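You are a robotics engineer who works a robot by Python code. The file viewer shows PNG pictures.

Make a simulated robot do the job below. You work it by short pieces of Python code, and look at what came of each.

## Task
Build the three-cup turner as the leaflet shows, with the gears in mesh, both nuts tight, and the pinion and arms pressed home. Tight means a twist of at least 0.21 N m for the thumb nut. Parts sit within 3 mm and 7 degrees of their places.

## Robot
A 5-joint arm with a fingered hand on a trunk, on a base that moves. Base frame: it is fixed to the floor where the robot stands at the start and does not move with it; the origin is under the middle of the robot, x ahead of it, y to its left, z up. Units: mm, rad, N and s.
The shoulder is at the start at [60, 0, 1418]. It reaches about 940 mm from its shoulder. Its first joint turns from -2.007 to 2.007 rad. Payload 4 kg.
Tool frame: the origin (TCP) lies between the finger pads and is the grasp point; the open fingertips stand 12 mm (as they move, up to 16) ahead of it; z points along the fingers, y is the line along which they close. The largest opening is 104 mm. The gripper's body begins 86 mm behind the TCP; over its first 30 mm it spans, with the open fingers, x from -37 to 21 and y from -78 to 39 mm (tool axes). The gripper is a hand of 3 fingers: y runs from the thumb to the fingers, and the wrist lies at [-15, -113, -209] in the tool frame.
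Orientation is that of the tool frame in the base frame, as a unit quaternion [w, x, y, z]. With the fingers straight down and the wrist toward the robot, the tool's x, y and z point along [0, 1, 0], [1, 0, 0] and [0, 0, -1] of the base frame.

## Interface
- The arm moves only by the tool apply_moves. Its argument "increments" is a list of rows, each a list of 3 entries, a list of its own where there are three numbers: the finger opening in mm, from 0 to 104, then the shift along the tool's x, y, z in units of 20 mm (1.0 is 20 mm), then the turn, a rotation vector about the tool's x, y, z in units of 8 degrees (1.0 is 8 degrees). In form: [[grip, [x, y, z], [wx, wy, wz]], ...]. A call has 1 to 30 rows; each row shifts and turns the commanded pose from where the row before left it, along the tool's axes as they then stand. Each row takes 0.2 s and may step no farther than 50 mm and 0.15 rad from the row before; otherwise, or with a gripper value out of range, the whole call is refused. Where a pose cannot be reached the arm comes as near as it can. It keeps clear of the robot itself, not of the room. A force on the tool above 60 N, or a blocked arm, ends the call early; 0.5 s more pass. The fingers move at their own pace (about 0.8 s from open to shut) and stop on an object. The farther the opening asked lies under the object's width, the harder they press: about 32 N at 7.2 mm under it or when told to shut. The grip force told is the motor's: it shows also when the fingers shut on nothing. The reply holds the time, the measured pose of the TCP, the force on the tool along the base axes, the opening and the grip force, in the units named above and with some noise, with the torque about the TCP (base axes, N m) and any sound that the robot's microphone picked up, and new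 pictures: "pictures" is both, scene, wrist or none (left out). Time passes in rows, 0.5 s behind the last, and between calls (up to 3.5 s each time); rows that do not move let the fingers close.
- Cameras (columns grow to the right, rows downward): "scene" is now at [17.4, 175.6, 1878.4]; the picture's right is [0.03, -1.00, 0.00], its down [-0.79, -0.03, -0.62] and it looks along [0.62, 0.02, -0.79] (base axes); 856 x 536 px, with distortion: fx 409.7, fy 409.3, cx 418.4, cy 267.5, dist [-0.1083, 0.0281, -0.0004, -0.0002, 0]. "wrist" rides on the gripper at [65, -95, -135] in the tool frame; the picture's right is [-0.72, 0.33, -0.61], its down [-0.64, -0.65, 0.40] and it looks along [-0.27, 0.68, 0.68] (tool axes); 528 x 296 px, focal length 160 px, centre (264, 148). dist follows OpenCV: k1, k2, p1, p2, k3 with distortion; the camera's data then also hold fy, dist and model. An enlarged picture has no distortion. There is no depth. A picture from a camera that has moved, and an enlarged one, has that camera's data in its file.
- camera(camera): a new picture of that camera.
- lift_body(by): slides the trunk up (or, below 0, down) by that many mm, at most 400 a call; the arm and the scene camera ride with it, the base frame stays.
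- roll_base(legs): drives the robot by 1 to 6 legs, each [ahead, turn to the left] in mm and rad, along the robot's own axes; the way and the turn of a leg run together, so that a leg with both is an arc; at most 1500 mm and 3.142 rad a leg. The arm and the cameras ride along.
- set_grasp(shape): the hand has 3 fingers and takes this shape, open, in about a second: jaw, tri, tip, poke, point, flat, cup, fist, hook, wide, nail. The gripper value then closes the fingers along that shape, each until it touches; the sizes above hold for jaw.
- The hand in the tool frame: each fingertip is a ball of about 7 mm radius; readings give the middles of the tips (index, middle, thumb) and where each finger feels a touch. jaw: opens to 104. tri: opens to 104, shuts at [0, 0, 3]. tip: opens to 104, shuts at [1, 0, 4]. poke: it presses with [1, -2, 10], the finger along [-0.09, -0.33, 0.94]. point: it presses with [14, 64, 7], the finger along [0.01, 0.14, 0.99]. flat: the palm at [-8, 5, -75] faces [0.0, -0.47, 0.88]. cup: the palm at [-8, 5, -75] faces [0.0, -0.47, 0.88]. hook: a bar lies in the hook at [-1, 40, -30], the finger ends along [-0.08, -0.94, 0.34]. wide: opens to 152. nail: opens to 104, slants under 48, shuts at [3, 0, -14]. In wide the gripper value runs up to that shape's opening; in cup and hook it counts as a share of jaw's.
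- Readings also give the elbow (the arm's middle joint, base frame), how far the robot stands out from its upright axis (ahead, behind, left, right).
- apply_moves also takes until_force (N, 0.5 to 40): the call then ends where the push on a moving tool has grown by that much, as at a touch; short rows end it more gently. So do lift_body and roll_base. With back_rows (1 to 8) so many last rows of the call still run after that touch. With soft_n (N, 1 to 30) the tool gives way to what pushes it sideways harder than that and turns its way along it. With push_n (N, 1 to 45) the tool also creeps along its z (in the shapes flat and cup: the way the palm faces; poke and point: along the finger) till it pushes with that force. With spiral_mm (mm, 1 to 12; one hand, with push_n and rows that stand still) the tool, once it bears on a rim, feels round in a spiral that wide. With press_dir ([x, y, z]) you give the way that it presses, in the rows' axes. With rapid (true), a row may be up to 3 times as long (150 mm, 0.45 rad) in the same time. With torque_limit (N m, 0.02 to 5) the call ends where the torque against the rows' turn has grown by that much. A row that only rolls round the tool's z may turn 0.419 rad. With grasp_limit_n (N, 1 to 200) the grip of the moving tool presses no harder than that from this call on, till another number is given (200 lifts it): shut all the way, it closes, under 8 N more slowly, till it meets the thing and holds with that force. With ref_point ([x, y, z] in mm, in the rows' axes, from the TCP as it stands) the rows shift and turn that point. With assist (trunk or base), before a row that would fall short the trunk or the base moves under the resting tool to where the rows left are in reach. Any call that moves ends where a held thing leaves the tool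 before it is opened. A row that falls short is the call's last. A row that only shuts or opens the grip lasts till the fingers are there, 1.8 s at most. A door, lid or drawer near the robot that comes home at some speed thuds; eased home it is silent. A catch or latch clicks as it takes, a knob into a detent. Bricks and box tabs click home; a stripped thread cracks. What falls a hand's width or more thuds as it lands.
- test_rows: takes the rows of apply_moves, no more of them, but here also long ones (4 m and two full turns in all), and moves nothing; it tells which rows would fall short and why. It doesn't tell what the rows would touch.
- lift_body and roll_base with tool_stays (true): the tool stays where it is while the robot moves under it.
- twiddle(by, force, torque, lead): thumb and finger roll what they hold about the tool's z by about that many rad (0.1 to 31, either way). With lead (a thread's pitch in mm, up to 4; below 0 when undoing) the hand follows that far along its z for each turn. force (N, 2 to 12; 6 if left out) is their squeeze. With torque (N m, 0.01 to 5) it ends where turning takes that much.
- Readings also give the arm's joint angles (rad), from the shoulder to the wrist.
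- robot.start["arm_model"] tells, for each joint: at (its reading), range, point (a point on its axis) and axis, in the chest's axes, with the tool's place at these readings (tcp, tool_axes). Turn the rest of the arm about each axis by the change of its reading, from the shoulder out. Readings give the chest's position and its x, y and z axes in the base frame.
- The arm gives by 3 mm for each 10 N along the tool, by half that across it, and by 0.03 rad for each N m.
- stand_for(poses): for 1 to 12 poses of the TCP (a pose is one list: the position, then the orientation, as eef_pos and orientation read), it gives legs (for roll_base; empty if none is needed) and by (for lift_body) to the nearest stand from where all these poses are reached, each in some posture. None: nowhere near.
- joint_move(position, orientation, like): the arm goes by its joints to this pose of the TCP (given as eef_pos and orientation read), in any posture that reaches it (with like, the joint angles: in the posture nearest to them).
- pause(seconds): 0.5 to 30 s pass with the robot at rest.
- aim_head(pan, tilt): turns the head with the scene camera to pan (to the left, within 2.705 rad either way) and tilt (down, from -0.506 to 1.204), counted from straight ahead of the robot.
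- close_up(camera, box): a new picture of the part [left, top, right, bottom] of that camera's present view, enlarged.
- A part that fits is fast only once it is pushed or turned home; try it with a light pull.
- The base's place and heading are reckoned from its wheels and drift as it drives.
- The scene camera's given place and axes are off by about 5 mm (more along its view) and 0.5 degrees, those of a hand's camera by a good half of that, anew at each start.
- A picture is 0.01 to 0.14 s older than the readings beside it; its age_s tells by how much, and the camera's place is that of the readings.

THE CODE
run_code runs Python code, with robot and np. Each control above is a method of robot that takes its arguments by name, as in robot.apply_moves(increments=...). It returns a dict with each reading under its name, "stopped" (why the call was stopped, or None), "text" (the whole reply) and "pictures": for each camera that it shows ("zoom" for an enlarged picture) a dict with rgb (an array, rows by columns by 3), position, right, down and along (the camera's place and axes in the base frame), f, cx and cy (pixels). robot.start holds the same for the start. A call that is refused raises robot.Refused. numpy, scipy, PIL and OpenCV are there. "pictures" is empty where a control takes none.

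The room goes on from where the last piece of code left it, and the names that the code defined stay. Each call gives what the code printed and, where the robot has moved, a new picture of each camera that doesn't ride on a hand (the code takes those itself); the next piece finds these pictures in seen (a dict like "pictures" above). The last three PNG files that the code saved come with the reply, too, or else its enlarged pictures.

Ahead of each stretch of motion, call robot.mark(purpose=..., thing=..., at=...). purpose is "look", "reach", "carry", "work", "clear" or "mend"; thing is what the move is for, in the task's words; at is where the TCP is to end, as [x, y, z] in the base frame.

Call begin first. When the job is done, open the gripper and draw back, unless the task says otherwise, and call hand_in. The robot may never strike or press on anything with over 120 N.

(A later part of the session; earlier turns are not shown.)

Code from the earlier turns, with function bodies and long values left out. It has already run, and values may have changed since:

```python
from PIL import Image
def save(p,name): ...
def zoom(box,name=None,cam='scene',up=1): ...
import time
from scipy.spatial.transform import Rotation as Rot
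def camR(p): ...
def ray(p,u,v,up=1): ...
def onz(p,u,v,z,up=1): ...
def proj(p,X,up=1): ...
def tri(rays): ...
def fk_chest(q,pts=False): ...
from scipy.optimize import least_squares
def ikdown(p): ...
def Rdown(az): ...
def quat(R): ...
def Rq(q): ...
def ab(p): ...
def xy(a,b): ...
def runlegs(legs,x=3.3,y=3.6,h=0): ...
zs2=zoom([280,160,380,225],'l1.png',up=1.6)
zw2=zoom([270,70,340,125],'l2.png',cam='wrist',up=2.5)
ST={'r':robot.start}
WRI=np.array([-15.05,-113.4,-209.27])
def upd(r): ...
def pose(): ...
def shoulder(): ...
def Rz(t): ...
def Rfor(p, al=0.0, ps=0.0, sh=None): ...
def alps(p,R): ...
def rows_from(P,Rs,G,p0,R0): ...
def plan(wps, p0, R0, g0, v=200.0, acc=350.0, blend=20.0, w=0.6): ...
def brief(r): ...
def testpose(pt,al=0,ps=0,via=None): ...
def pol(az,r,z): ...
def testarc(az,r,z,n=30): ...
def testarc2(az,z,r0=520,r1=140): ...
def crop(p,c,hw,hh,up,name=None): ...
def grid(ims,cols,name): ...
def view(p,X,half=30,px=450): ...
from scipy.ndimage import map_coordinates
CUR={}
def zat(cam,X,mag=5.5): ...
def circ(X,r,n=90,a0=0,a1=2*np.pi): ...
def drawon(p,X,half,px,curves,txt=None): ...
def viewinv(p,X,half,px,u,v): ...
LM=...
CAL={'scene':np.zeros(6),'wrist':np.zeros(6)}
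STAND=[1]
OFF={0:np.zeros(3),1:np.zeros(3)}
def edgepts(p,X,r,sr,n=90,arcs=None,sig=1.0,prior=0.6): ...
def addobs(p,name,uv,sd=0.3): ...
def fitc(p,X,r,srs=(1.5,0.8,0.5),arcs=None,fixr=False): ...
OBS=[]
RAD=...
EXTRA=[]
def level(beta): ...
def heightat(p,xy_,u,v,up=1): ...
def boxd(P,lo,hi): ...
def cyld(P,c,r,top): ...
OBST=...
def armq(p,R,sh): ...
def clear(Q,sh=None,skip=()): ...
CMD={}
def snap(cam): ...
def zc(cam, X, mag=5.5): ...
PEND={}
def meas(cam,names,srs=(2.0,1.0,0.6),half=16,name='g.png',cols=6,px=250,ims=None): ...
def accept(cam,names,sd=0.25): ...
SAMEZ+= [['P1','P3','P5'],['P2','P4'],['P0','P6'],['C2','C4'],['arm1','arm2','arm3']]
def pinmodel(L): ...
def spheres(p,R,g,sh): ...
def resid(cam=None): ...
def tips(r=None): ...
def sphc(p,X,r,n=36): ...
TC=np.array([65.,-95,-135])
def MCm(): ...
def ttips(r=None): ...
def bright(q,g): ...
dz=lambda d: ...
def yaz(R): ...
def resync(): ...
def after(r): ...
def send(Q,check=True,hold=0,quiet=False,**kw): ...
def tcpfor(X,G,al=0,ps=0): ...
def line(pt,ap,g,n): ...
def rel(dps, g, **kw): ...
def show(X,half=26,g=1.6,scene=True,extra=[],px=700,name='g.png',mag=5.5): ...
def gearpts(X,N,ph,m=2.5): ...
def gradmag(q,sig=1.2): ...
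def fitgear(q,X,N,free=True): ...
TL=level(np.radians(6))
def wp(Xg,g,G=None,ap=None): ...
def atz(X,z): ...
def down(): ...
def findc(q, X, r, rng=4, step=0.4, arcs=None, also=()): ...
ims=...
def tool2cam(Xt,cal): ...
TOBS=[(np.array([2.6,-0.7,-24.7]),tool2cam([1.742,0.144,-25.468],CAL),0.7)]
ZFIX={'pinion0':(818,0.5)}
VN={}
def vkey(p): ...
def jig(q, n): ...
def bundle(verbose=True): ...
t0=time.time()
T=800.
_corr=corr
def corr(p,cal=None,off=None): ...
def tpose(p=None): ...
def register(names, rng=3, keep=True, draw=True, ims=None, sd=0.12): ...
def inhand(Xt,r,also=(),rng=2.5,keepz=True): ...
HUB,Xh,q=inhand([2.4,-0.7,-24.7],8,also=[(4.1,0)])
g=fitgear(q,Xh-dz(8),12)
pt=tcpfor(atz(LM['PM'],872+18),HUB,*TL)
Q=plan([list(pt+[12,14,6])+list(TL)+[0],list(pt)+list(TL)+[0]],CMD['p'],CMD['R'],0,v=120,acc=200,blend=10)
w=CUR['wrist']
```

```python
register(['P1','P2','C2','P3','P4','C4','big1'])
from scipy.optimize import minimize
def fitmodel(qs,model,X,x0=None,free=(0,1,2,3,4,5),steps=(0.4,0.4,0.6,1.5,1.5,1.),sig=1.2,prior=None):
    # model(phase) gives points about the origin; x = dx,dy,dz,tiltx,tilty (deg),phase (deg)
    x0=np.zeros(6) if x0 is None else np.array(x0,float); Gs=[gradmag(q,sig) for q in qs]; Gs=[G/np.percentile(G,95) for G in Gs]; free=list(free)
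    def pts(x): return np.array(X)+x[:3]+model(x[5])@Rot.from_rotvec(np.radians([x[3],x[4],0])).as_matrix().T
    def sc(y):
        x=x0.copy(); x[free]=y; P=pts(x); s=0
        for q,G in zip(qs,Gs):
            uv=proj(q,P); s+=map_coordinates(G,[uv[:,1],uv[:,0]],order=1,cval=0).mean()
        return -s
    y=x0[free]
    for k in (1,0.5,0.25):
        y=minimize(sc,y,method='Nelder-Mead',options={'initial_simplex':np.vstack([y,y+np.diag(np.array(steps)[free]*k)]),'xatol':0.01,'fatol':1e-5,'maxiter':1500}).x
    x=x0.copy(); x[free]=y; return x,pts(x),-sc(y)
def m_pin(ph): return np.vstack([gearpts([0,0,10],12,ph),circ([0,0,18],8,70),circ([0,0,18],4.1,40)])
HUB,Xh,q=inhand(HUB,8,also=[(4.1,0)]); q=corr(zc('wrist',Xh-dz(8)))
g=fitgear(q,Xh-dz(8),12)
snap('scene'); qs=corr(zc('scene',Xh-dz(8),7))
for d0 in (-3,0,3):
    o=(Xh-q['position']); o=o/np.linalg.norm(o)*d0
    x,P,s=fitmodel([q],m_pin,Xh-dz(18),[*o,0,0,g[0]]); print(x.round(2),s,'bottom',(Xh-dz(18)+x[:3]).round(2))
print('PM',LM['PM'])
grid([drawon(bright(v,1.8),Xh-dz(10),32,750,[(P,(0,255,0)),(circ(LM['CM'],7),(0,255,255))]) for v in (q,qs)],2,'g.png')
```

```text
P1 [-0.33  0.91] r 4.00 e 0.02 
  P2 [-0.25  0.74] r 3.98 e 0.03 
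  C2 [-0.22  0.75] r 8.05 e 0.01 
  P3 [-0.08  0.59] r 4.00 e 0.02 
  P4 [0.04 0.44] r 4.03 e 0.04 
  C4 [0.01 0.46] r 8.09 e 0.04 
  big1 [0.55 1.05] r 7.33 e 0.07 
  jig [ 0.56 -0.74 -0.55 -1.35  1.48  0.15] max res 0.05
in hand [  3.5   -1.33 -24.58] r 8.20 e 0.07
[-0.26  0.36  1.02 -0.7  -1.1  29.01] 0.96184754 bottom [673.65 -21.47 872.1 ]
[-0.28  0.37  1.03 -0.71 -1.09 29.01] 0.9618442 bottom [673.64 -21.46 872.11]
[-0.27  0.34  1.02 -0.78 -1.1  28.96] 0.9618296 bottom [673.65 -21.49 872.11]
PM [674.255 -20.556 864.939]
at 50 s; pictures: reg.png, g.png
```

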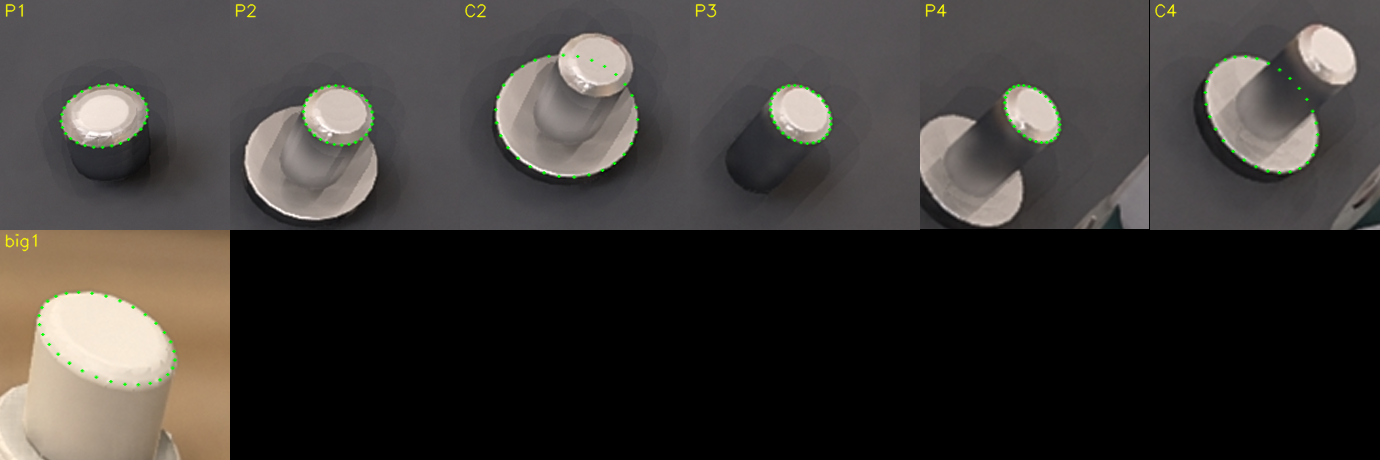

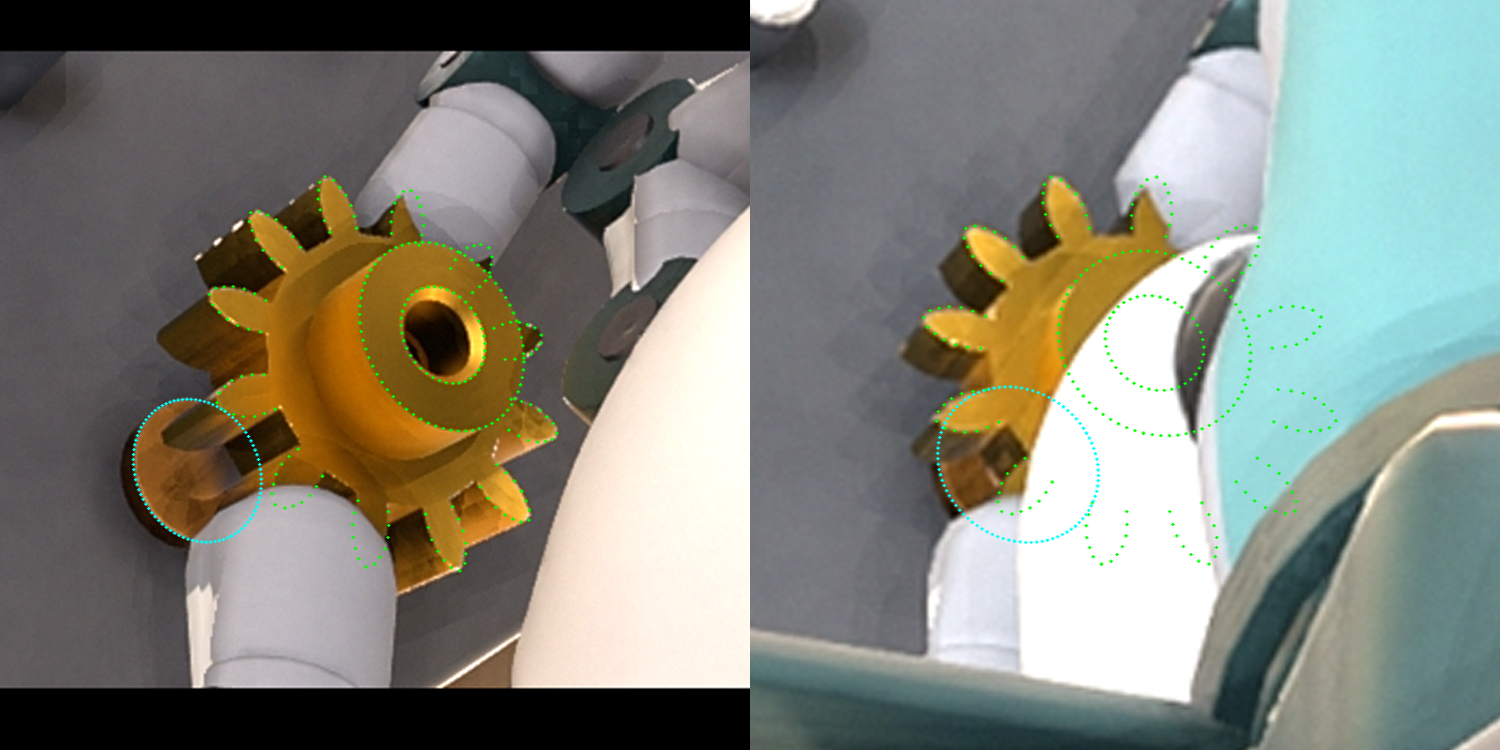

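```python
B0=Xh-dz(18)+x[:3]; p,R=tpose(); BOT=R.T@(B0-p); d=LM['PM']-B0
r=rel([[d[0],d[1],-2]]+[[0,0,-2]]*2+[[0,0,-1.5]]*11,0,until_force=6)
register(['P1','C2','P3','C4'],draw=False); p,R=tpose(); B=p+R@BOT; print('bottom by hand',B)
q=corr(zc('wrist',B+dz(10))); x,P,s=fitmodel([q],m_pin,B,[0,0,0,x[3],x[4],x[5]]); print(x.round(2),s,'bottom',(B+x[:3]).round(2))
snap('scene'); qs=corr(zc('scene',B+dz(10),7))
grid([drawon(bright(v,1.8),B+dz(8),32,750,[(P,(0,255,0)),(circ(LM['CM'],7),(0,255,255))]) for v in (q,qs)],2,'g.png')
```

```text
{'clock': 53.7, 'eef_pos': [674.3, -19.4, 843.2], 'contact_force': [-1.3, 3.2, -1.5], 'ft_torque': [0.01, 0.06, 0.06], 'opening': 23.0, 'gripper_force': 16.1, 'fingertips': [[3.2, 17.9, -12.9], [-8.4, -1.2, -59.6], [2.9, -21.5, -15.6]], 'joint angles': [0.152, 1.332, 0.0, 2.463, 0.0, -1.297, 0.173], 'chest position': [347.8, -1.3, 1311.2], 'stopped': "stopped in row 14: the force on the tool changed by as much as was asked; the commanded pose now lies on the row's line, as far along as the tool got"}
  > touch: [[1.9, 15.0, -11.1], -, [5.0, -16.1, -10.2]]
  > joints allow a turn about the tool's z of: [0.0, 0.0]
  > heard: snap
  > stopped in row 14: the force on the tool changed by as much as was asked; the commanded pose now lies on the row's line, as far along as the tool got
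   true [675.33 -22.48 842.66] moved [  0.61   0.59 -21.61]
  P1 [0.68 0.18] r 3.99 e 0.02 
  C2 [0.73 0.04] r 8.04 e 0.02 
  P3 [ 0.81 -0.08] r 4.00 e 0.03 
  C4 [ 0.82 -0.18] r 8.07 e 0.02 
  jig [-0.49 -0.05 -0.34 -0.21 -0.16  0.51] max res 0.01
bottom by hand [673.795 -20.969 850.157]
[ 0.57  0.3  -0.25  0.24 -0.29 28.34] 1.05296 bottom [674.36 -20.67 849.9 ]
at 54 s; pictures: scene, g.png
```

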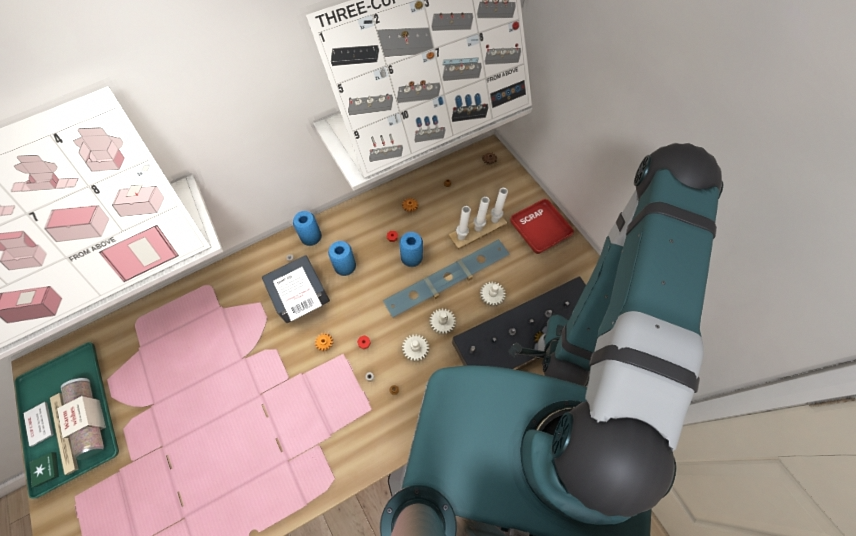

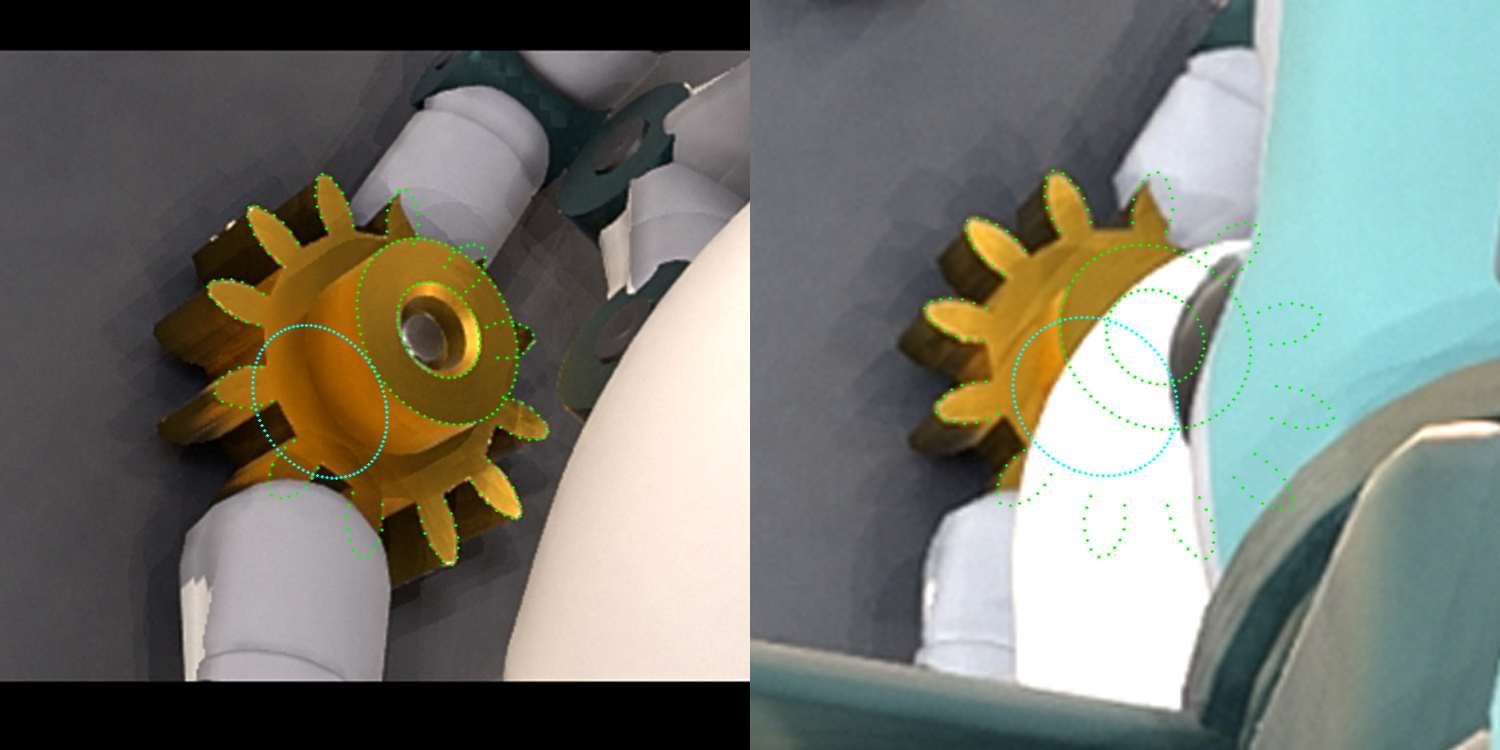

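```python
robot.mark(purpose='work',thing='pinion',at=[674,-22,842])
r=rel([[0,0,0]]*5,0,push_n=15,press_dir=down())
def chk(B,model,x0,names=['P1','C2','P3','C4'],half=32,zc_=8,free=(0,1,2,3,4,5),g=1.8,extra=[]):
    register(names,draw=False); q=corr(zc('wrist',B+dz(zc_))); x,P,s=fitmodel([q],model,B,x0,free=free); print('fit',x.round(2),round(s,2),'at',(B+x[:3]).round(2))
    snap('scene'); z=zc('scene',B+dz(zc_),7); vs=[q]+([corr(z)] if z is not None else [])
    grid([drawon(bright(v,g),B+dz(zc_),half,750,[(P,(0,255,0))]+extra) for v in vs],2,'g.png'); return x
x=chk(LM['CM'],m_pin,[0,0,0,0,0,28.3])
```

```text
{'clock': 54.8, 'eef_pos': [675.3, -20.9, 840.5], 'contact_force': [-4.5, 0.8, 13.9], 'ft_torque': [0.09, 0.07, 0.06], 'opening': 24.2, 'gripper_force': 16.2, 'fingertips': [[3.2, 17.9, -12.9], [-8.4, -1.2, -59.6], [2.9, -21.5, -15.6]], 'joint angles': [0.15, 1.337, 0.0, 2.457, 0.0, -1.295, 0.175], 'chest position': [346.5, -0.2, 1309.2], 'stopped': None}
  > mean force: [-3.97, 2.25, 11.22]
  > touch: [[2.7, 16.4, -12.6], -, [5.1, -15.9, -11.1]]
  > joints allow a turn about the tool's z of: [0.0, 0.0]
   true [673.88 -22.23 841.16] moved [-0.97  0.31 -1.16]
  P1 [-0.43  0.12] r 3.98 e 0.02 
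  C2 [-0.47 -0.02] r 8.03 e 0.02 
  P3 [-0.46 -0.15] r 4.01 e 0.02 
  C4 [-0.59 -0.23] r 8.05 e 0.03 
  jig [ 0.69  0.05 -0.19 -0.42 -0.51  1.52] max res 0.04
fit [ 0.03 -0.04 -0.05  0.25 -0.28 28.04] 1.06 at [674.29 -20.61 849.9 ]
at 55 s; pictures: scene, g.png
```

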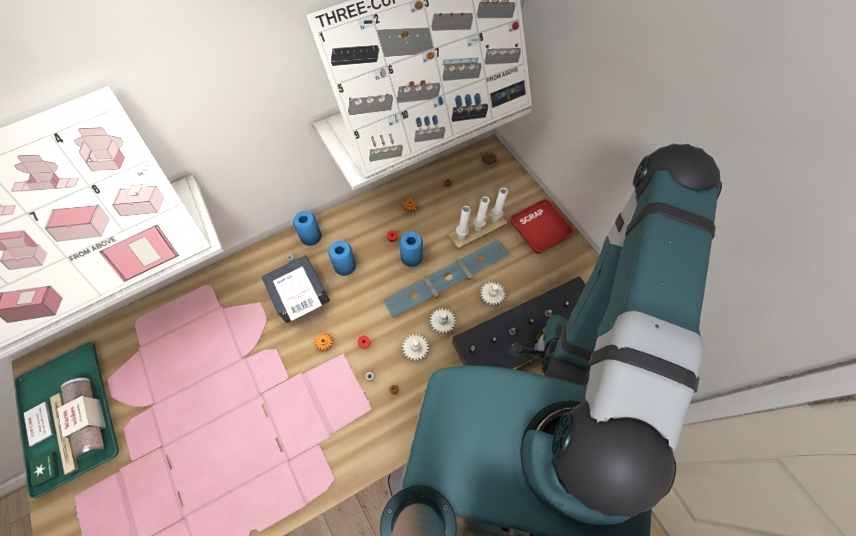

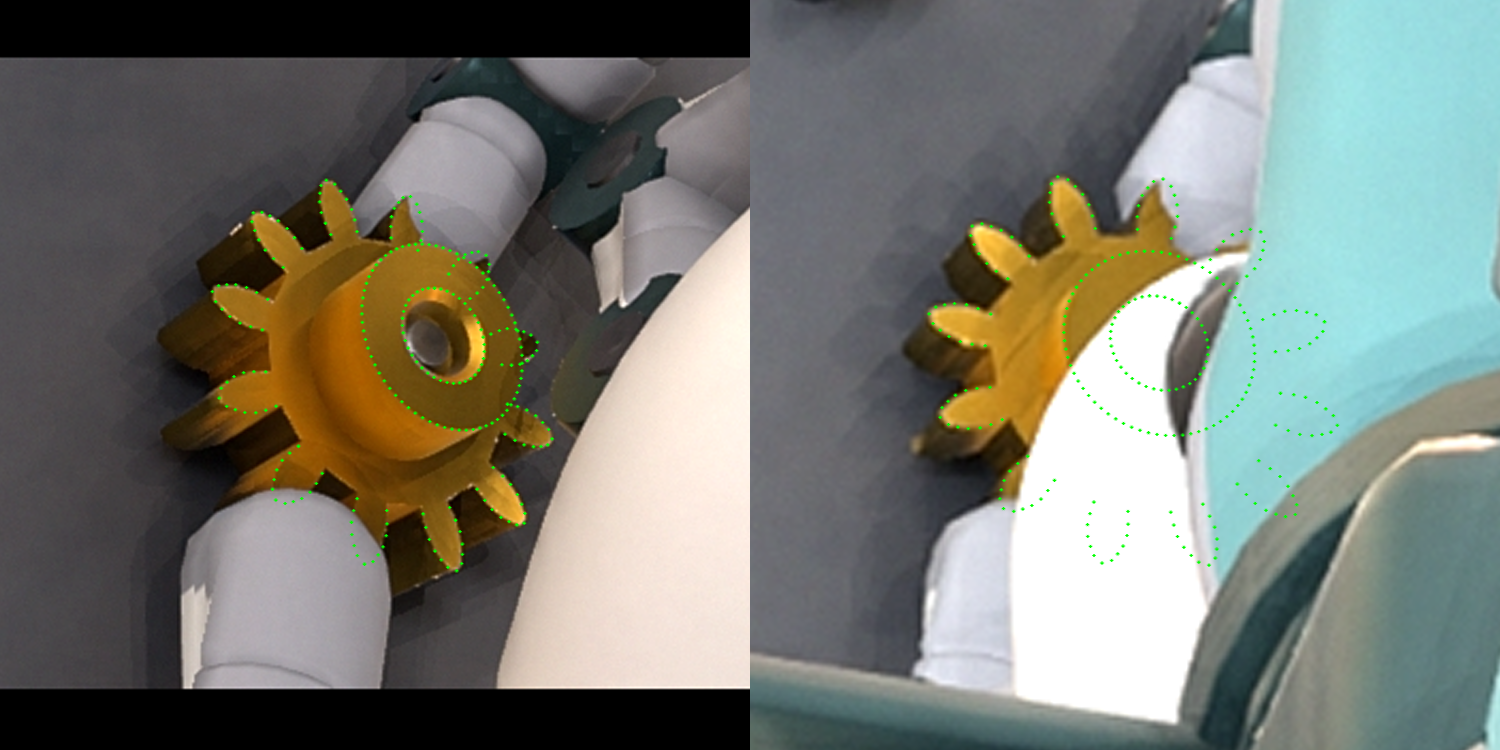

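```python
def up(): return [-v for v in down()]
r=rel([[0,0,0]]*6,0,push_n=3,press_dir=up())
x=chk(LM['CM'],m_pin,[0,0,0,0,0,28.3])
```

```text
{'clock': 56.4, 'eef_pos': [674.9, -21.1, 847.0], 'contact_force': [-0.8, 2.0, -2.3], 'ft_torque': [-0.03, 0.0, 0.07], 'opening': 22.6, 'gripper_force': 16.1, 'fingertips': [[3.2, 17.9, -12.9], [-8.4, -1.2, -59.6], [3.9, -21.2, -14.4]], 'joint angles': [0.154, 1.319, 0.0, 2.473, 0.0, -1.295, 0.173], 'chest position': [346.4, 0.0, 1310.2], 'stopped': None}
  > mean force: [-1.44, 2.28, -0.28]
  > touch: [[2.1, 15.4, -12.0], -, [4.1, -17.3, -9.9]]
  > joints allow a turn about the tool's z of: [0.0, 0.0]
  > heard: pop
   true [674.8  -21.9  846.69] moved [0.2  0.33 5.74]
  P1 [-0.25  1.15] r 4.01 e 0.02 
  C2 [-0.1   0.95] r 8.06 e 0.02 
  P3 [0.04 0.75] r 4.00 e 0.01 
  C4 [0.05 0.77] r 8.07 e 0.03 
  jig [ 0.4  -0.98 -0.49 -0.7  -0.34 -0.28] max res 0.05
fit [ 0.57  0.25 -0.37  0.74 -3.41 28.01] 0.66 at [674.82 -20.32 849.58]
at 56 s; pictures: scene, g.png
```

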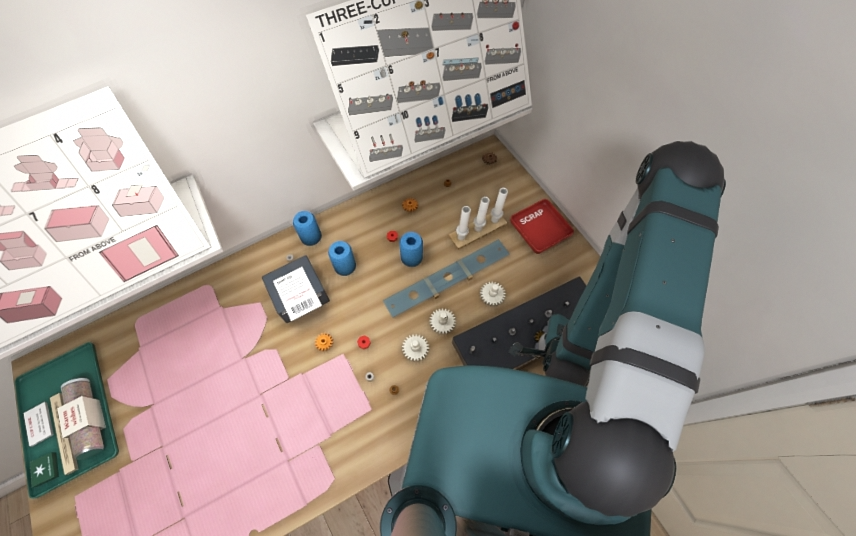

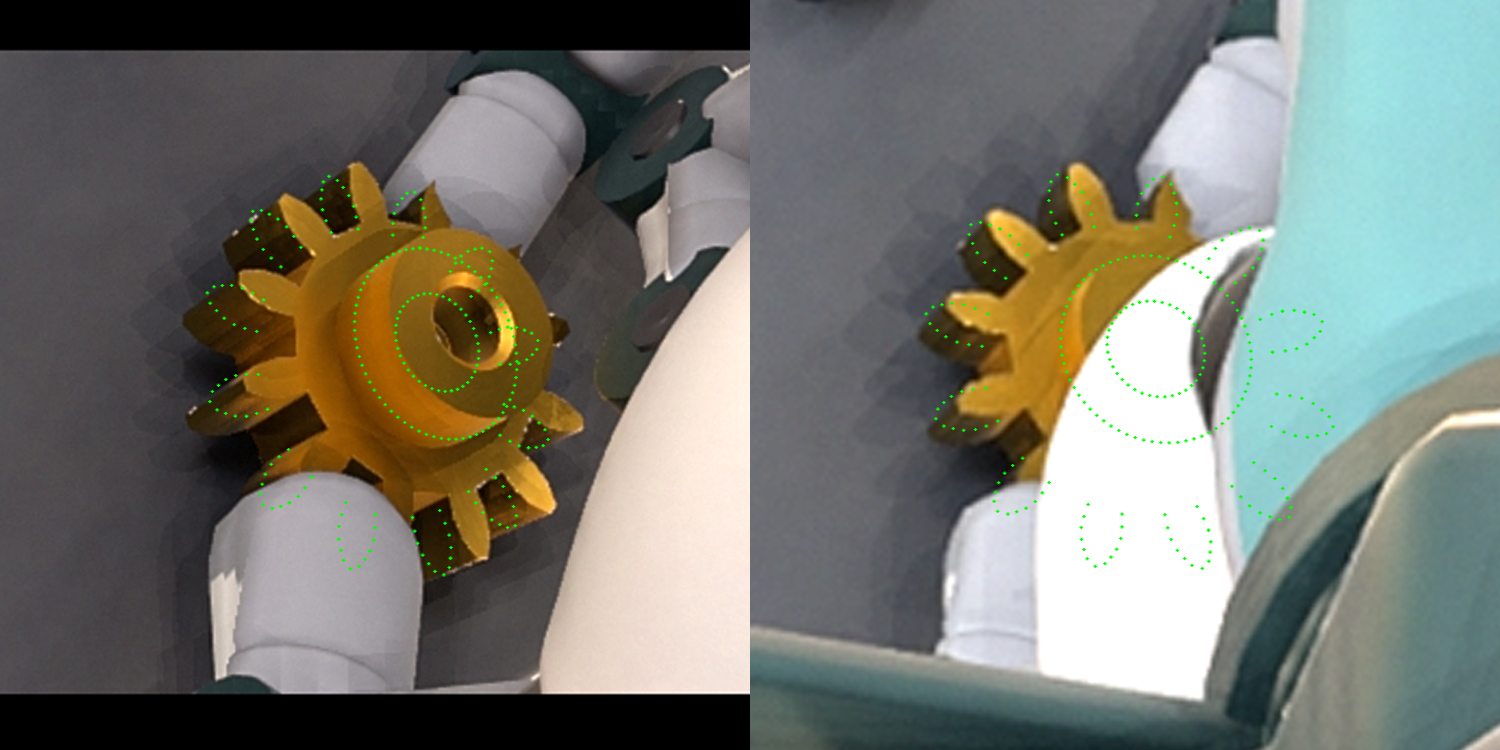

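```python
robot.mark(purpose='mend',thing='pinion',at=[674,-22,842])
r=rel([[0,0,-1]]*9,0,until_force=14)
x=chk(LM['CM'],m_pin,[0,0,0,0,0,28.3])
```

```text
{'clock': 58.7, 'eef_pos': [675.5, -20.2, 840.5], 'contact_force': [-1.3, 3.7, 8.8], 'ft_torque': [0.04, 0.03, 0.02], 'opening': 23.9, 'gripper_force': 16.2, 'fingertips': [[3.2, 17.9, -12.9], [-8.4, -1.2, -59.6], [2.6, -20.7, -14.7]], 'joint angles': [0.154, 1.337, 0.0, 2.459, 0.0, -1.3, 0.173], 'chest position': [345.9, 0.0, 1310.3], 'stopped': None}
  > touch: [[2.6, 15.6, -12.9], -, [5.0, -16.4, -10.4]]
  > joints allow a turn about the tool's z of: [0.0, 0.0]
  > heard: snap
   true [674.16 -20.37 840.62] moved [-1.04  2.51 -5.58]
  P1 [-0.77  2.22] r 3.96 e 0.02 
  C2 [-0.92  2.42] r 7.97 e 0.02 
  P3 [-1.17  2.65] r 3.96 e 0.02 
  C4 [-1.35  2.86] r 8.00 e 0.01 
  jig [ 0.52 -2.37  0.73 -0.29 -0.33  0.15] max res 0.02
fit [ 0.03 -0.08  0.01  0.16 -0.64 27.05] 1.05 at [674.29 -20.65 849.96]
at 59 s; pictures: scene, g.png
```

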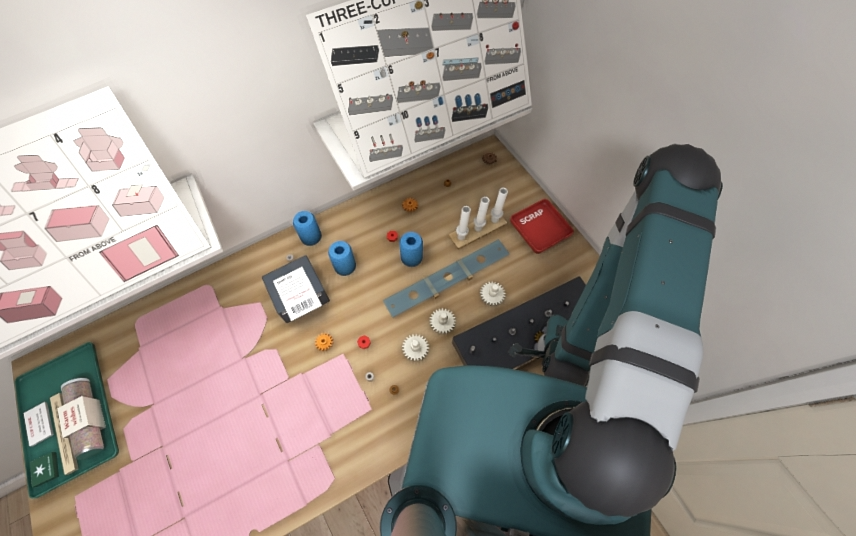

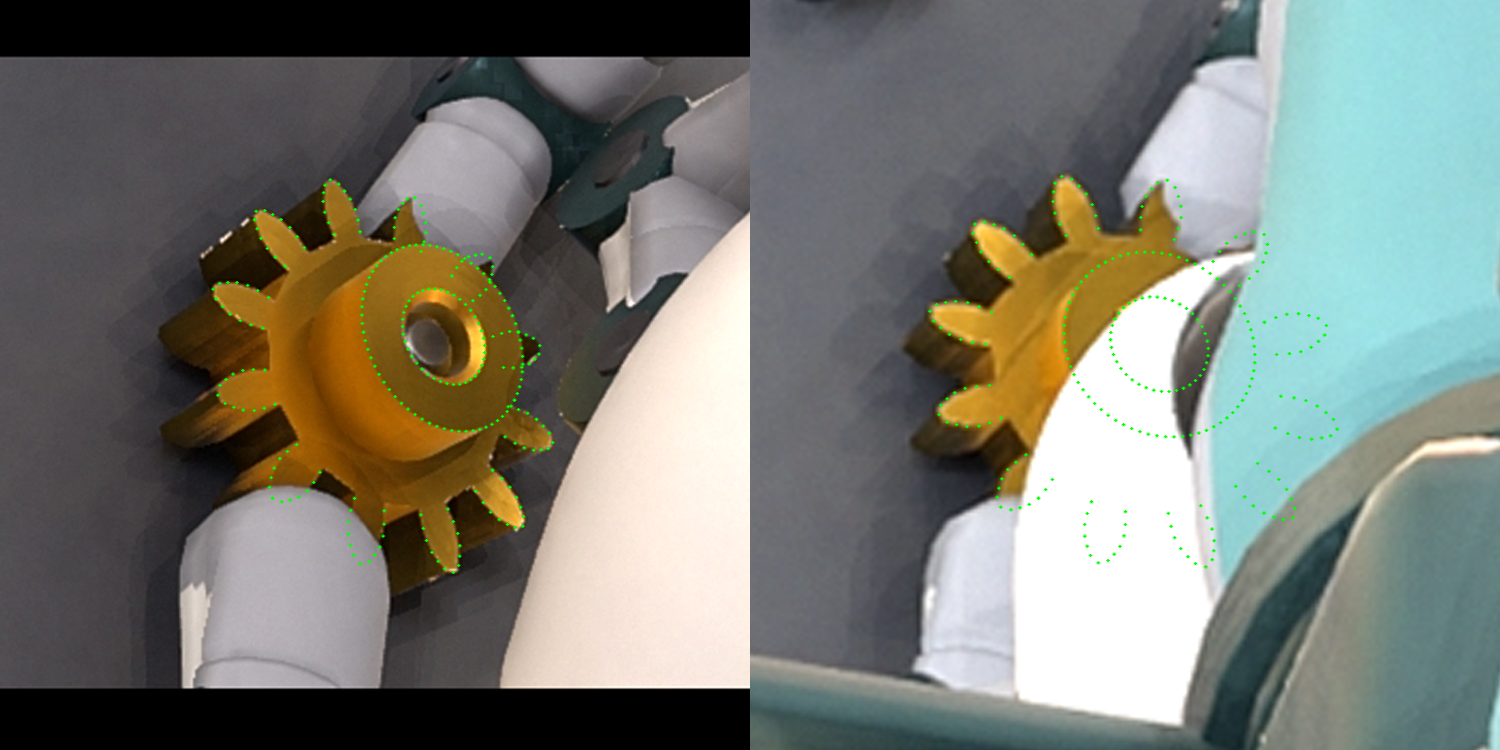

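```python
PH={'pinion':x[5]}
def spheres(p,R,g,sh):
    def seg(a,b,r0,r1,n=5): return [list(np.array(a)*(1-t)+np.array(b)*t)+[r0*(1-t)+r1*t] for t in np.linspace(0,1,n)]
    if ST['r']['shape']=='nail' and g<=50:
        k=g/2+7; S=seg((2,k,-14),(6,k+18,-40),7.5,11)+seg((6,k+18,-40),(8,25,-90),11,14)+seg((-10,-4,-45),(-16,32,-62),10,13)+seg((1,-k,-14),(0,-k-20,-27),8.5,11)+seg((0,-k-20,-27),(-2,-55,-100),12,22)
    else:
        k=max(g/2+14,40); S=seg((0,g/2+7,4),(8,k,-35),8,11)+seg((8,k,-35),(8,25,-90),11,14)+seg((-10,-4,-45),(-16,32,-62),10,13)+seg((0,-g/2-7,3),(0,-k-2,-42),8,13)+seg((0,-k-2,-42),(-2,-55,-100),13,22)
    S=np.array(S+seg((-8,-5,-105),WRI,34,39)+[[65,-95,-140,18]]); P=p+S[:,:3]@R.T; w,e,D=armq(p,R,sh); F=np.array(seg(w,e,40,54,10))
    return np.vstack([P,F[:,:3]]),np.r_[S[:,3],F[:,3]],D
for n,a,b in [('front bot',(714,798),(610,376))]:
    X,e=tri([ray(corr(zs2),*a,1.6),ray(corr(zw2),*b,2.5)]); print(n,X,ab(X),e)
OBST['shelf']=lambda P:boxd(P,(874,-725,1085),(1080,-262,1102))
GN=np.array([2.3,-0.8,-13.7]); X=LM['bushA']
def polar(X): d=np.array(X)[:2]-shoulder()[:2]; return np.degrees(np.arctan2(d[1],d[0])),np.hypot(*d)
print(polar(X),polar(LM['arm1']),polar(LM['foam3']))
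for b in [6,10,14,18]:
    tl=level(np.radians(b)); print(b,clear([wp(atz(X,811.5),30,ap=tl)]),clear([wp(atz(X,826),30,ap=tl)]))
```

```text
front bot [ 805.226  435.915 1087.708] [ 876.703 -264.204] [1.11, 1.11]
(np.float64(22.793080752153404), np.float64(740.1363991609776)) (np.float64(22.595798205255647), np.float64(553.850497859239)) (np.float64(37.626988518876885), np.float64(534.8228390706298))
6 ({'shelf': (36.3, 0, 32), 'arm2': (39.8, 0, 31)}, 694, 694) ({'shelf': (24.2, 0, 32), 'leaflet': (42.5, 0, 32)}, 688, 688)
10 ({'shelf': (40.5, 0, 32), 'arm1': (42.0, 0, 31), 'arm2': (34.4, 0, 31)}, 692, 692) ({'shelf': (28.9, 0, 32)}, 685, 685)
14 ({'arm1': (35.6, 0, 31), 'arm2': (27.9, 0, 31)}, 688, 688) ({'shelf': (34.8, 0, 32), 'arm2': (39.2, 0, 28)}, 682, 682)
18 ({'arm1': (28.1, 0, 31), 'arm2': (20.5, 0, 31), 'arm3': (44.0, 0, 28)}, 685, 685) ({'shelf': (41.8, 0, 32), 'arm1': (39.5, 0, 31), 'arm2': (31.4, 0, 28)}, 678, 678)
at 59 s; pictures: none, as the robot has not moved
```

```python
def mind(Q,sh,skip=(),held=None):
    out=[]
    for k in Q:
        R=Rfor(k[:3],k[3],k[4],sh); P,r,D=spheres(k[:3],R,k[5],sh)
        if held is not None: H=np.array(held,float); P=np.vstack([P,k[:3]+H[:,:3]@R.T]); r=np.r_[r,H[:,3]]
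        out.append([(fn(P)-r).min() for n,fn in OBST.items() if n not in skip]+[(D-275)+20])
    return np.array(out)
def optpath(a,mids,b,margin=22,skip=(),held=None,n=5):
    a=np.array(a,float);b=np.array(b,float);M=np.array(mids,float); sh=shoulder()
    def path(x):
        W=np.vstack([a,np.c_[x.reshape(-1,3),M[:,3:]],b]); return W,np.vstack([u+(v-u)*np.linspace(0,1,n,endpoint=False)[:,None] for u,v in zip(W[:-1],W[1:])]+[W[-1:]])
    def f(x):
        W,Q=path(x); return np.r_[np.maximum(margin-mind(Q,sh,skip,held),0).ravel(),0.02*np.diff(W[:,:3],axis=0).ravel(),0.03*np.diff(W[:,:3],2,axis=0).ravel()]
    s=least_squares(f,M[:,:3].ravel(),diff_step=3e-4,max_nfev=25); W,Q=path(s.x); print('min clearance',mind(Q,sh,skip,held).min().round(1)); return [list(w) for w in W[1:]]
OBST['table']=lambda P:P[:,2]-T+25
for k,rr in [('big1',12),('big2',12),('big3',12),('P0',5),('P6',5)]: OBST[k]=lambda P,k=k,rr=rr:cyld(P,LM[k],rr,LM[k][2]+1)
OBST['box']=lambda P:boxd(P,(808,-120,790),(925,5,880))
TL2=level(np.radians(14)); p,R=tpose()
start=list(p+dz(35))+list(TL)+[44]
end=wp(atz(X,830)-6*np.array([np.cos(0.4),np.sin(0.4),0]),28,ap=TL2)
W=optpath(start,[list(pol(20,420,905))+list(TL)+[36],list(pol(29,520,915))+list(TL)+[28],list(pol(29,600,890))+list(TL)+[28],list(pol(26,680,850))+list((TL+TL2)/2)+[28]],end)
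Q=plan([start]+W,p,R,44,v=170,acc=300,blend=15); print(np.array(W).round(1),len(Q)); print(clear(Q))
print(ab(np.array([734.5,563.6])),ab(np.array([654.2,648.9])),ab(np.array([661.3,500.5])))
```

```text
min clearance 18.3
[[ 768.2  122.   903.3    0.     0.2   36. ]
 [ 853.2  237.6  917.9    0.     0.2   28. ]
 [ 932.7  293.1  901.8    0.     0.2   28. ]
 [1009.3  299.1  862.1    0.     0.3   28. ]
 [1083.5  285.5  816.2    0.     0.4   28. ]] 22
({'shelf': (28.6, 17, 28), 'arm1': (22.4, 12, 13), 'arm2': (37.4, 21, 28)}, 276, 675)
[ 917.468 -124.048] [921.412  -6.964] [ 821.115 -116.57 ]
at 59 s; pictures: none, as the robot has not moved
```

```python
OBST['box']=lambda P:boxd(P,(815,-127,790),(925,0,878))
robot.mark(purpose='clear',thing='pinion',at=[float(v) for v in start[:3]])
r=rel([[0,0,2],[0,0,0]],[0,44])
if not r['stopped']:
    robot.mark(purpose='reach',thing='bush',at=[float(v) for v in end[:3]])
    Q=plan([start]+W,CMD['p'],CMD['R'],44,v=170,acc=300,blend=15); r=send(Q)
    w=CUR['wrist']; Image.fromarray(w['rgb']).resize((1584,888),Image.LANCZOS).save('w.png')
    X=LM['bushA']; q=show(X-dz(5),half=35,mag=4.5)
```

```text
{'clock': 60.2, 'eef_pos': [674.4, -23.2, 841.3], 'contact_force': [-0.4, 0.1, 0.0], 'ft_torque': [0.02, -0.03, 0.01], 'opening': 44.3, 'gripper_force': 0.0, 'fingertips': [[0.6, 29.9, -14.3], [-8.6, -4.3, -47.8], [0.9, -29.9, -15.2]], 'joint angles': [0.155, 1.34, 0.0, 2.456, 0.0, -1.3, 0.173], 'chest position': [346.4, -0.2, 1310.2], 'stopped': None}
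  > joints allow a turn about the tool's z of: [0.0, 0.0]
   true [675.44 -21.92 839.35] moved [ 0.75  0.83 -2.  ]
{'clock': 65.1, 'eef_pos': [1083.8, 287.1, 817.0], 'contact_force': [-0.7, -0.1, 0.1], 'ft_torque': [0.0, 0.01, 0.01], 'opening': 28.3, 'gripper_force': 0.2, 'fingertips': [[2.4, 20.6, -13.8], [-9.0, -3.9, -47.7], [3.0, -21.3, -15.0]], 'joint angles': [-0.365, 1.646, 0.0, 0.735, 0.0, 0.077, 0.393], 'chest position': [346.5, -0.1, 1310.2], 'stopped': None}
  > joints allow a turn about the tool's z of: [0.0, 0.0]
   true [1084.7   286.4   816.81] err [1.24 0.94 0.66] [-1.5  0.1  3.3]
at 65 s; pictures: scene, w.png, g.png
```

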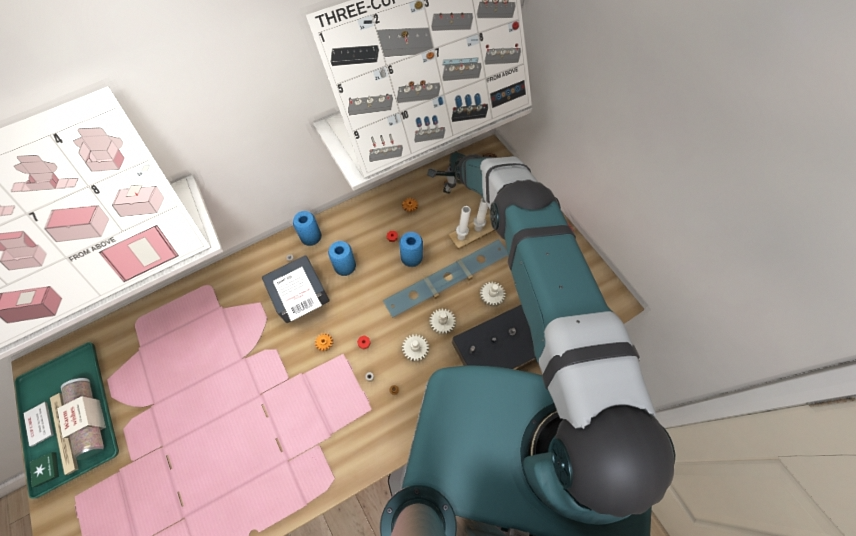

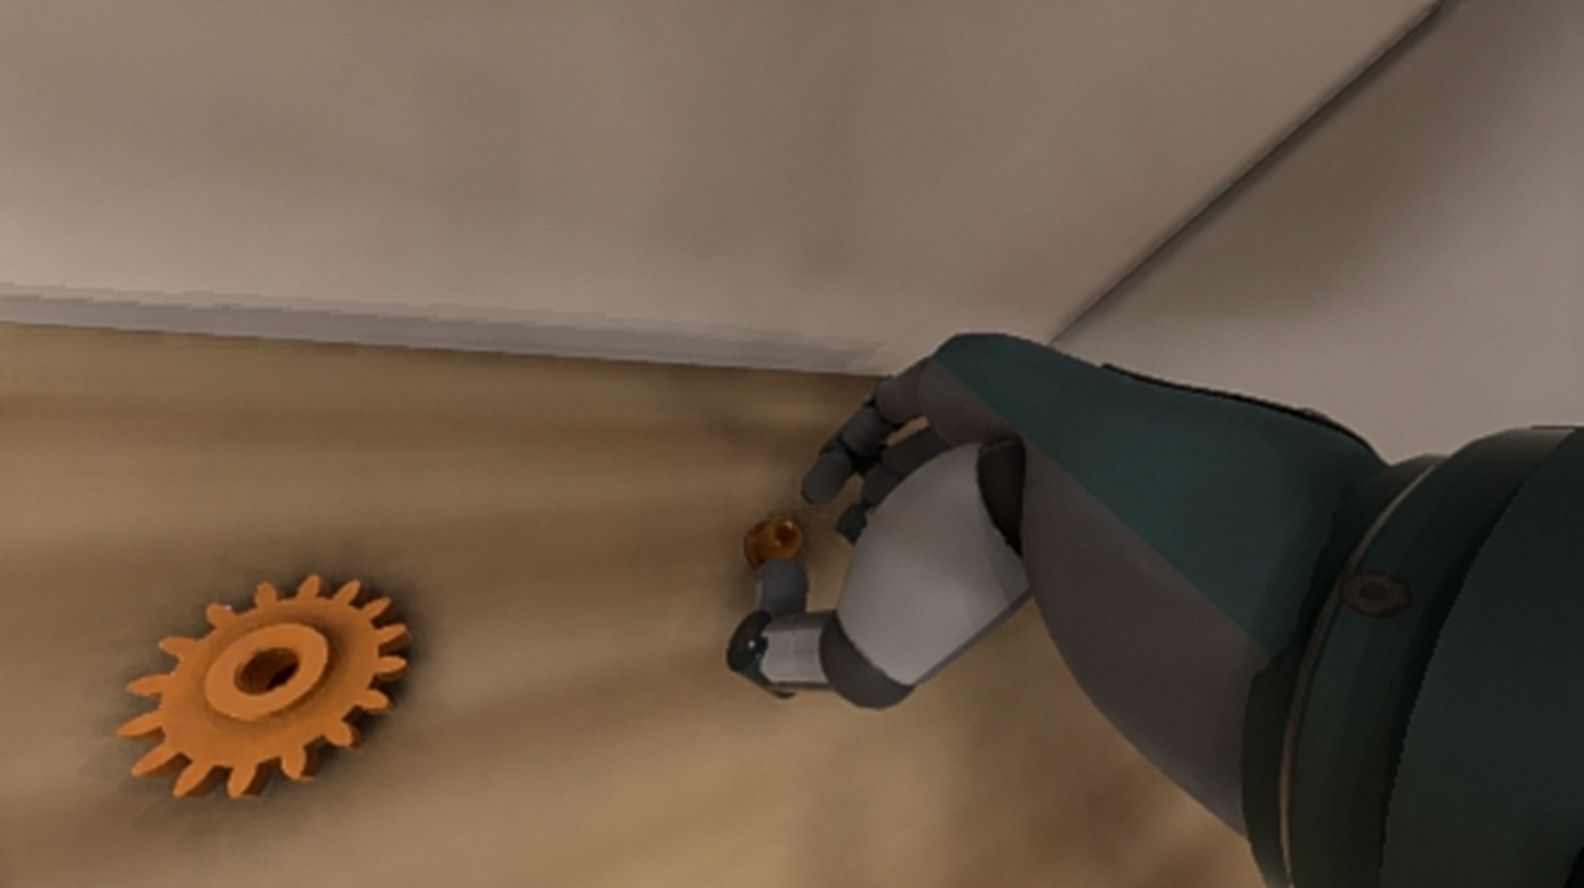

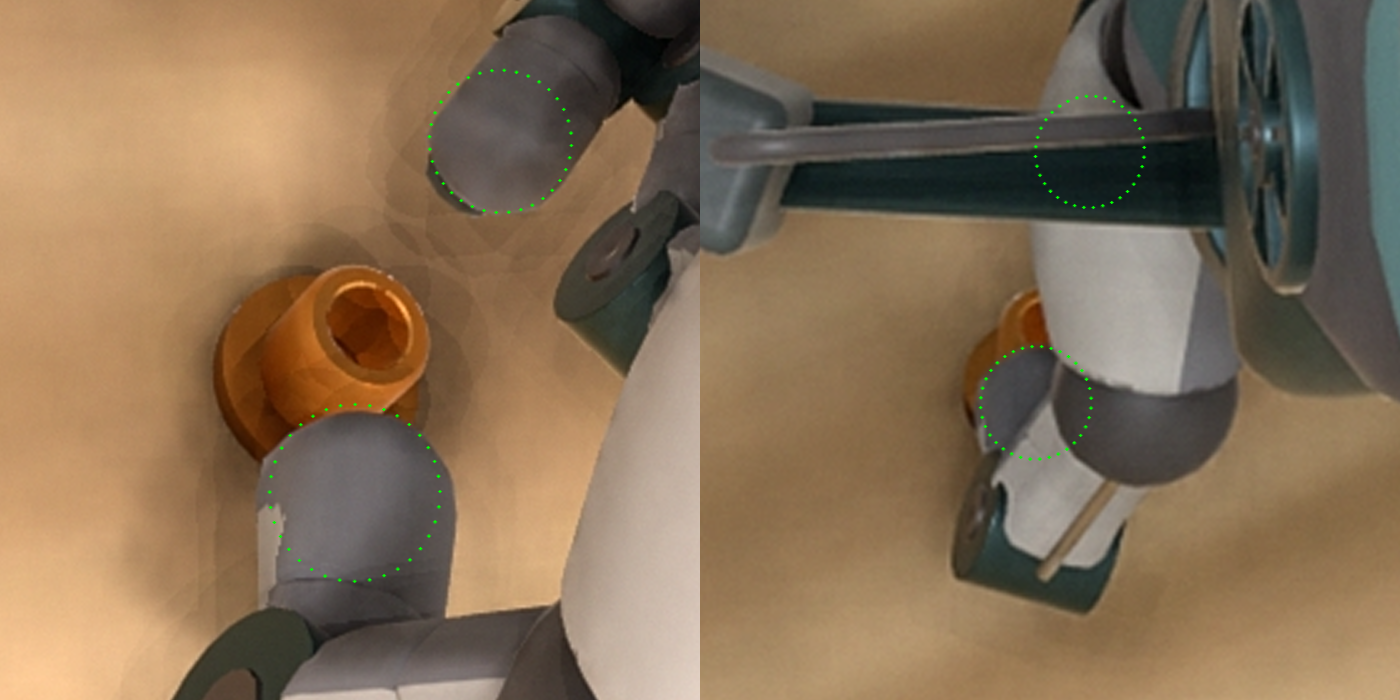

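```python
register(['idlerA'],draw=False)
q=corr(zc('wrist',X-dz(6)))
Xt,r1,e1=findc(q,atz(X,817),5.1,also=[(6.2,0)]); print(Xt,r1,e1)
Xo,r2,e2=fitc(q,Xt,6.2,srs=(0.4,0.3)); print(Xo,r2,e2)
for zf in [801.5,802,802.5,803]:
    Xf,r3,e3=fitc(q,atz(Xt,zf),11,srs=(0.6,0.4),arcs=[(-130,-10)],fixr=True); print(zf,Xf,r3,e3)
grid([drawon(bright(q,1.6),X-dz(6),20,900,[(circ(Xt,r1),(0,255,0)),(circ(Xo,r2),(0,255,0)),(circ(atz(Xt,802),11),(0,255,255)),(circ(atz(Xt,802),7),(0,255,255)),(circ(atz(Xt,800),11),(255,0,255))])],1,'g.png')
```

```text
idlerA [ 0.3  -0.38] r 8.96 e 0.01 
  jig [-0.3   0.3   0.12  0.09  0.13 -0.1 ] max res 0.01
[1087.02   286.705  817.   ] 5.08102036887475 0.0925162887482112
[1086.999  286.464  817.   ] 5.926602842996907 0.07589333146661861
801.5 [1088.375  287.178  801.5  ] 11 0.025375856312134445
802 [1088.072  287.222  802.   ] 11 0.02778819040937459
802.5 [1087.782  287.271  802.5  ] 11 0.025960299394500286
803 [1087.495  287.318  803.   ] 11 0.020074860061203268
at 65 s; pictures: g.png
```

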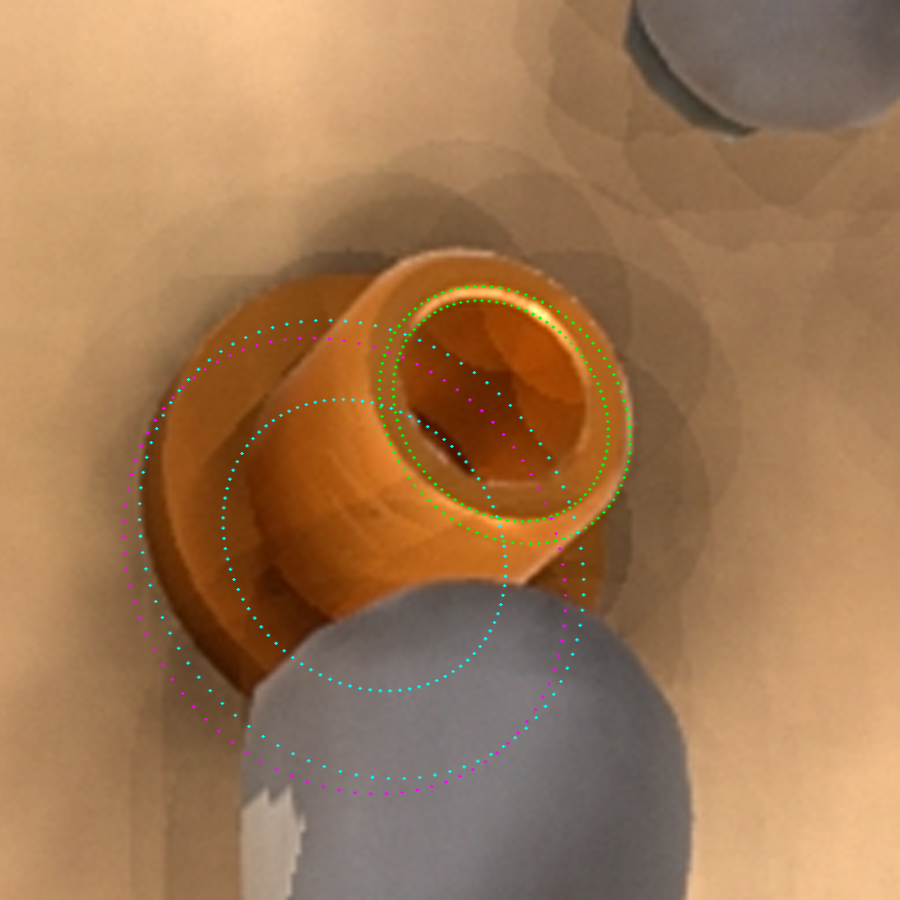

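```python
Xt=onz(q,*viewinv(q,X-dz(6),20,900,499,386),816)
Xo,r2,e2=fitc(q,Xt,6.4,srs=(0.4,0.3),arcs=[(-180,-60),(60,180)]); print(Xo,r2,e2)
Xi,r1,e1=fitc(q,Xt,4.7,srs=(0.4,0.3)); print(Xi,r1,e1)
Xf,r3,e3=fitc(q,atz(Xt,802),11,srs=(0.8,0.4),arcs=[(-120,-10)],fixr=True); print(Xf,r3,e3)
grid([drawon(bright(q,1.6),X-dz(6),20,900,[(circ(Xi,r1),(0,255,0)),(circ(Xo,r2),(0,255,0)),(circ(atz(Xt,802),11),(0,255,255)),(circ(atz(Xt,802),7),(0,255,255)),(circ(atz(Xt,800),11),(255,0,255))])],1,'g.png')
```

```text
[1088.689  287.111  816.   ] 6.245605626485061 0.06362212787301566
[1088.753  287.313  816.   ] 4.553597315925245 0.03652562951254513
[1088.099  287.246  802.   ] 11 0.02334950312569823
at 65 s; pictures: g.png
```

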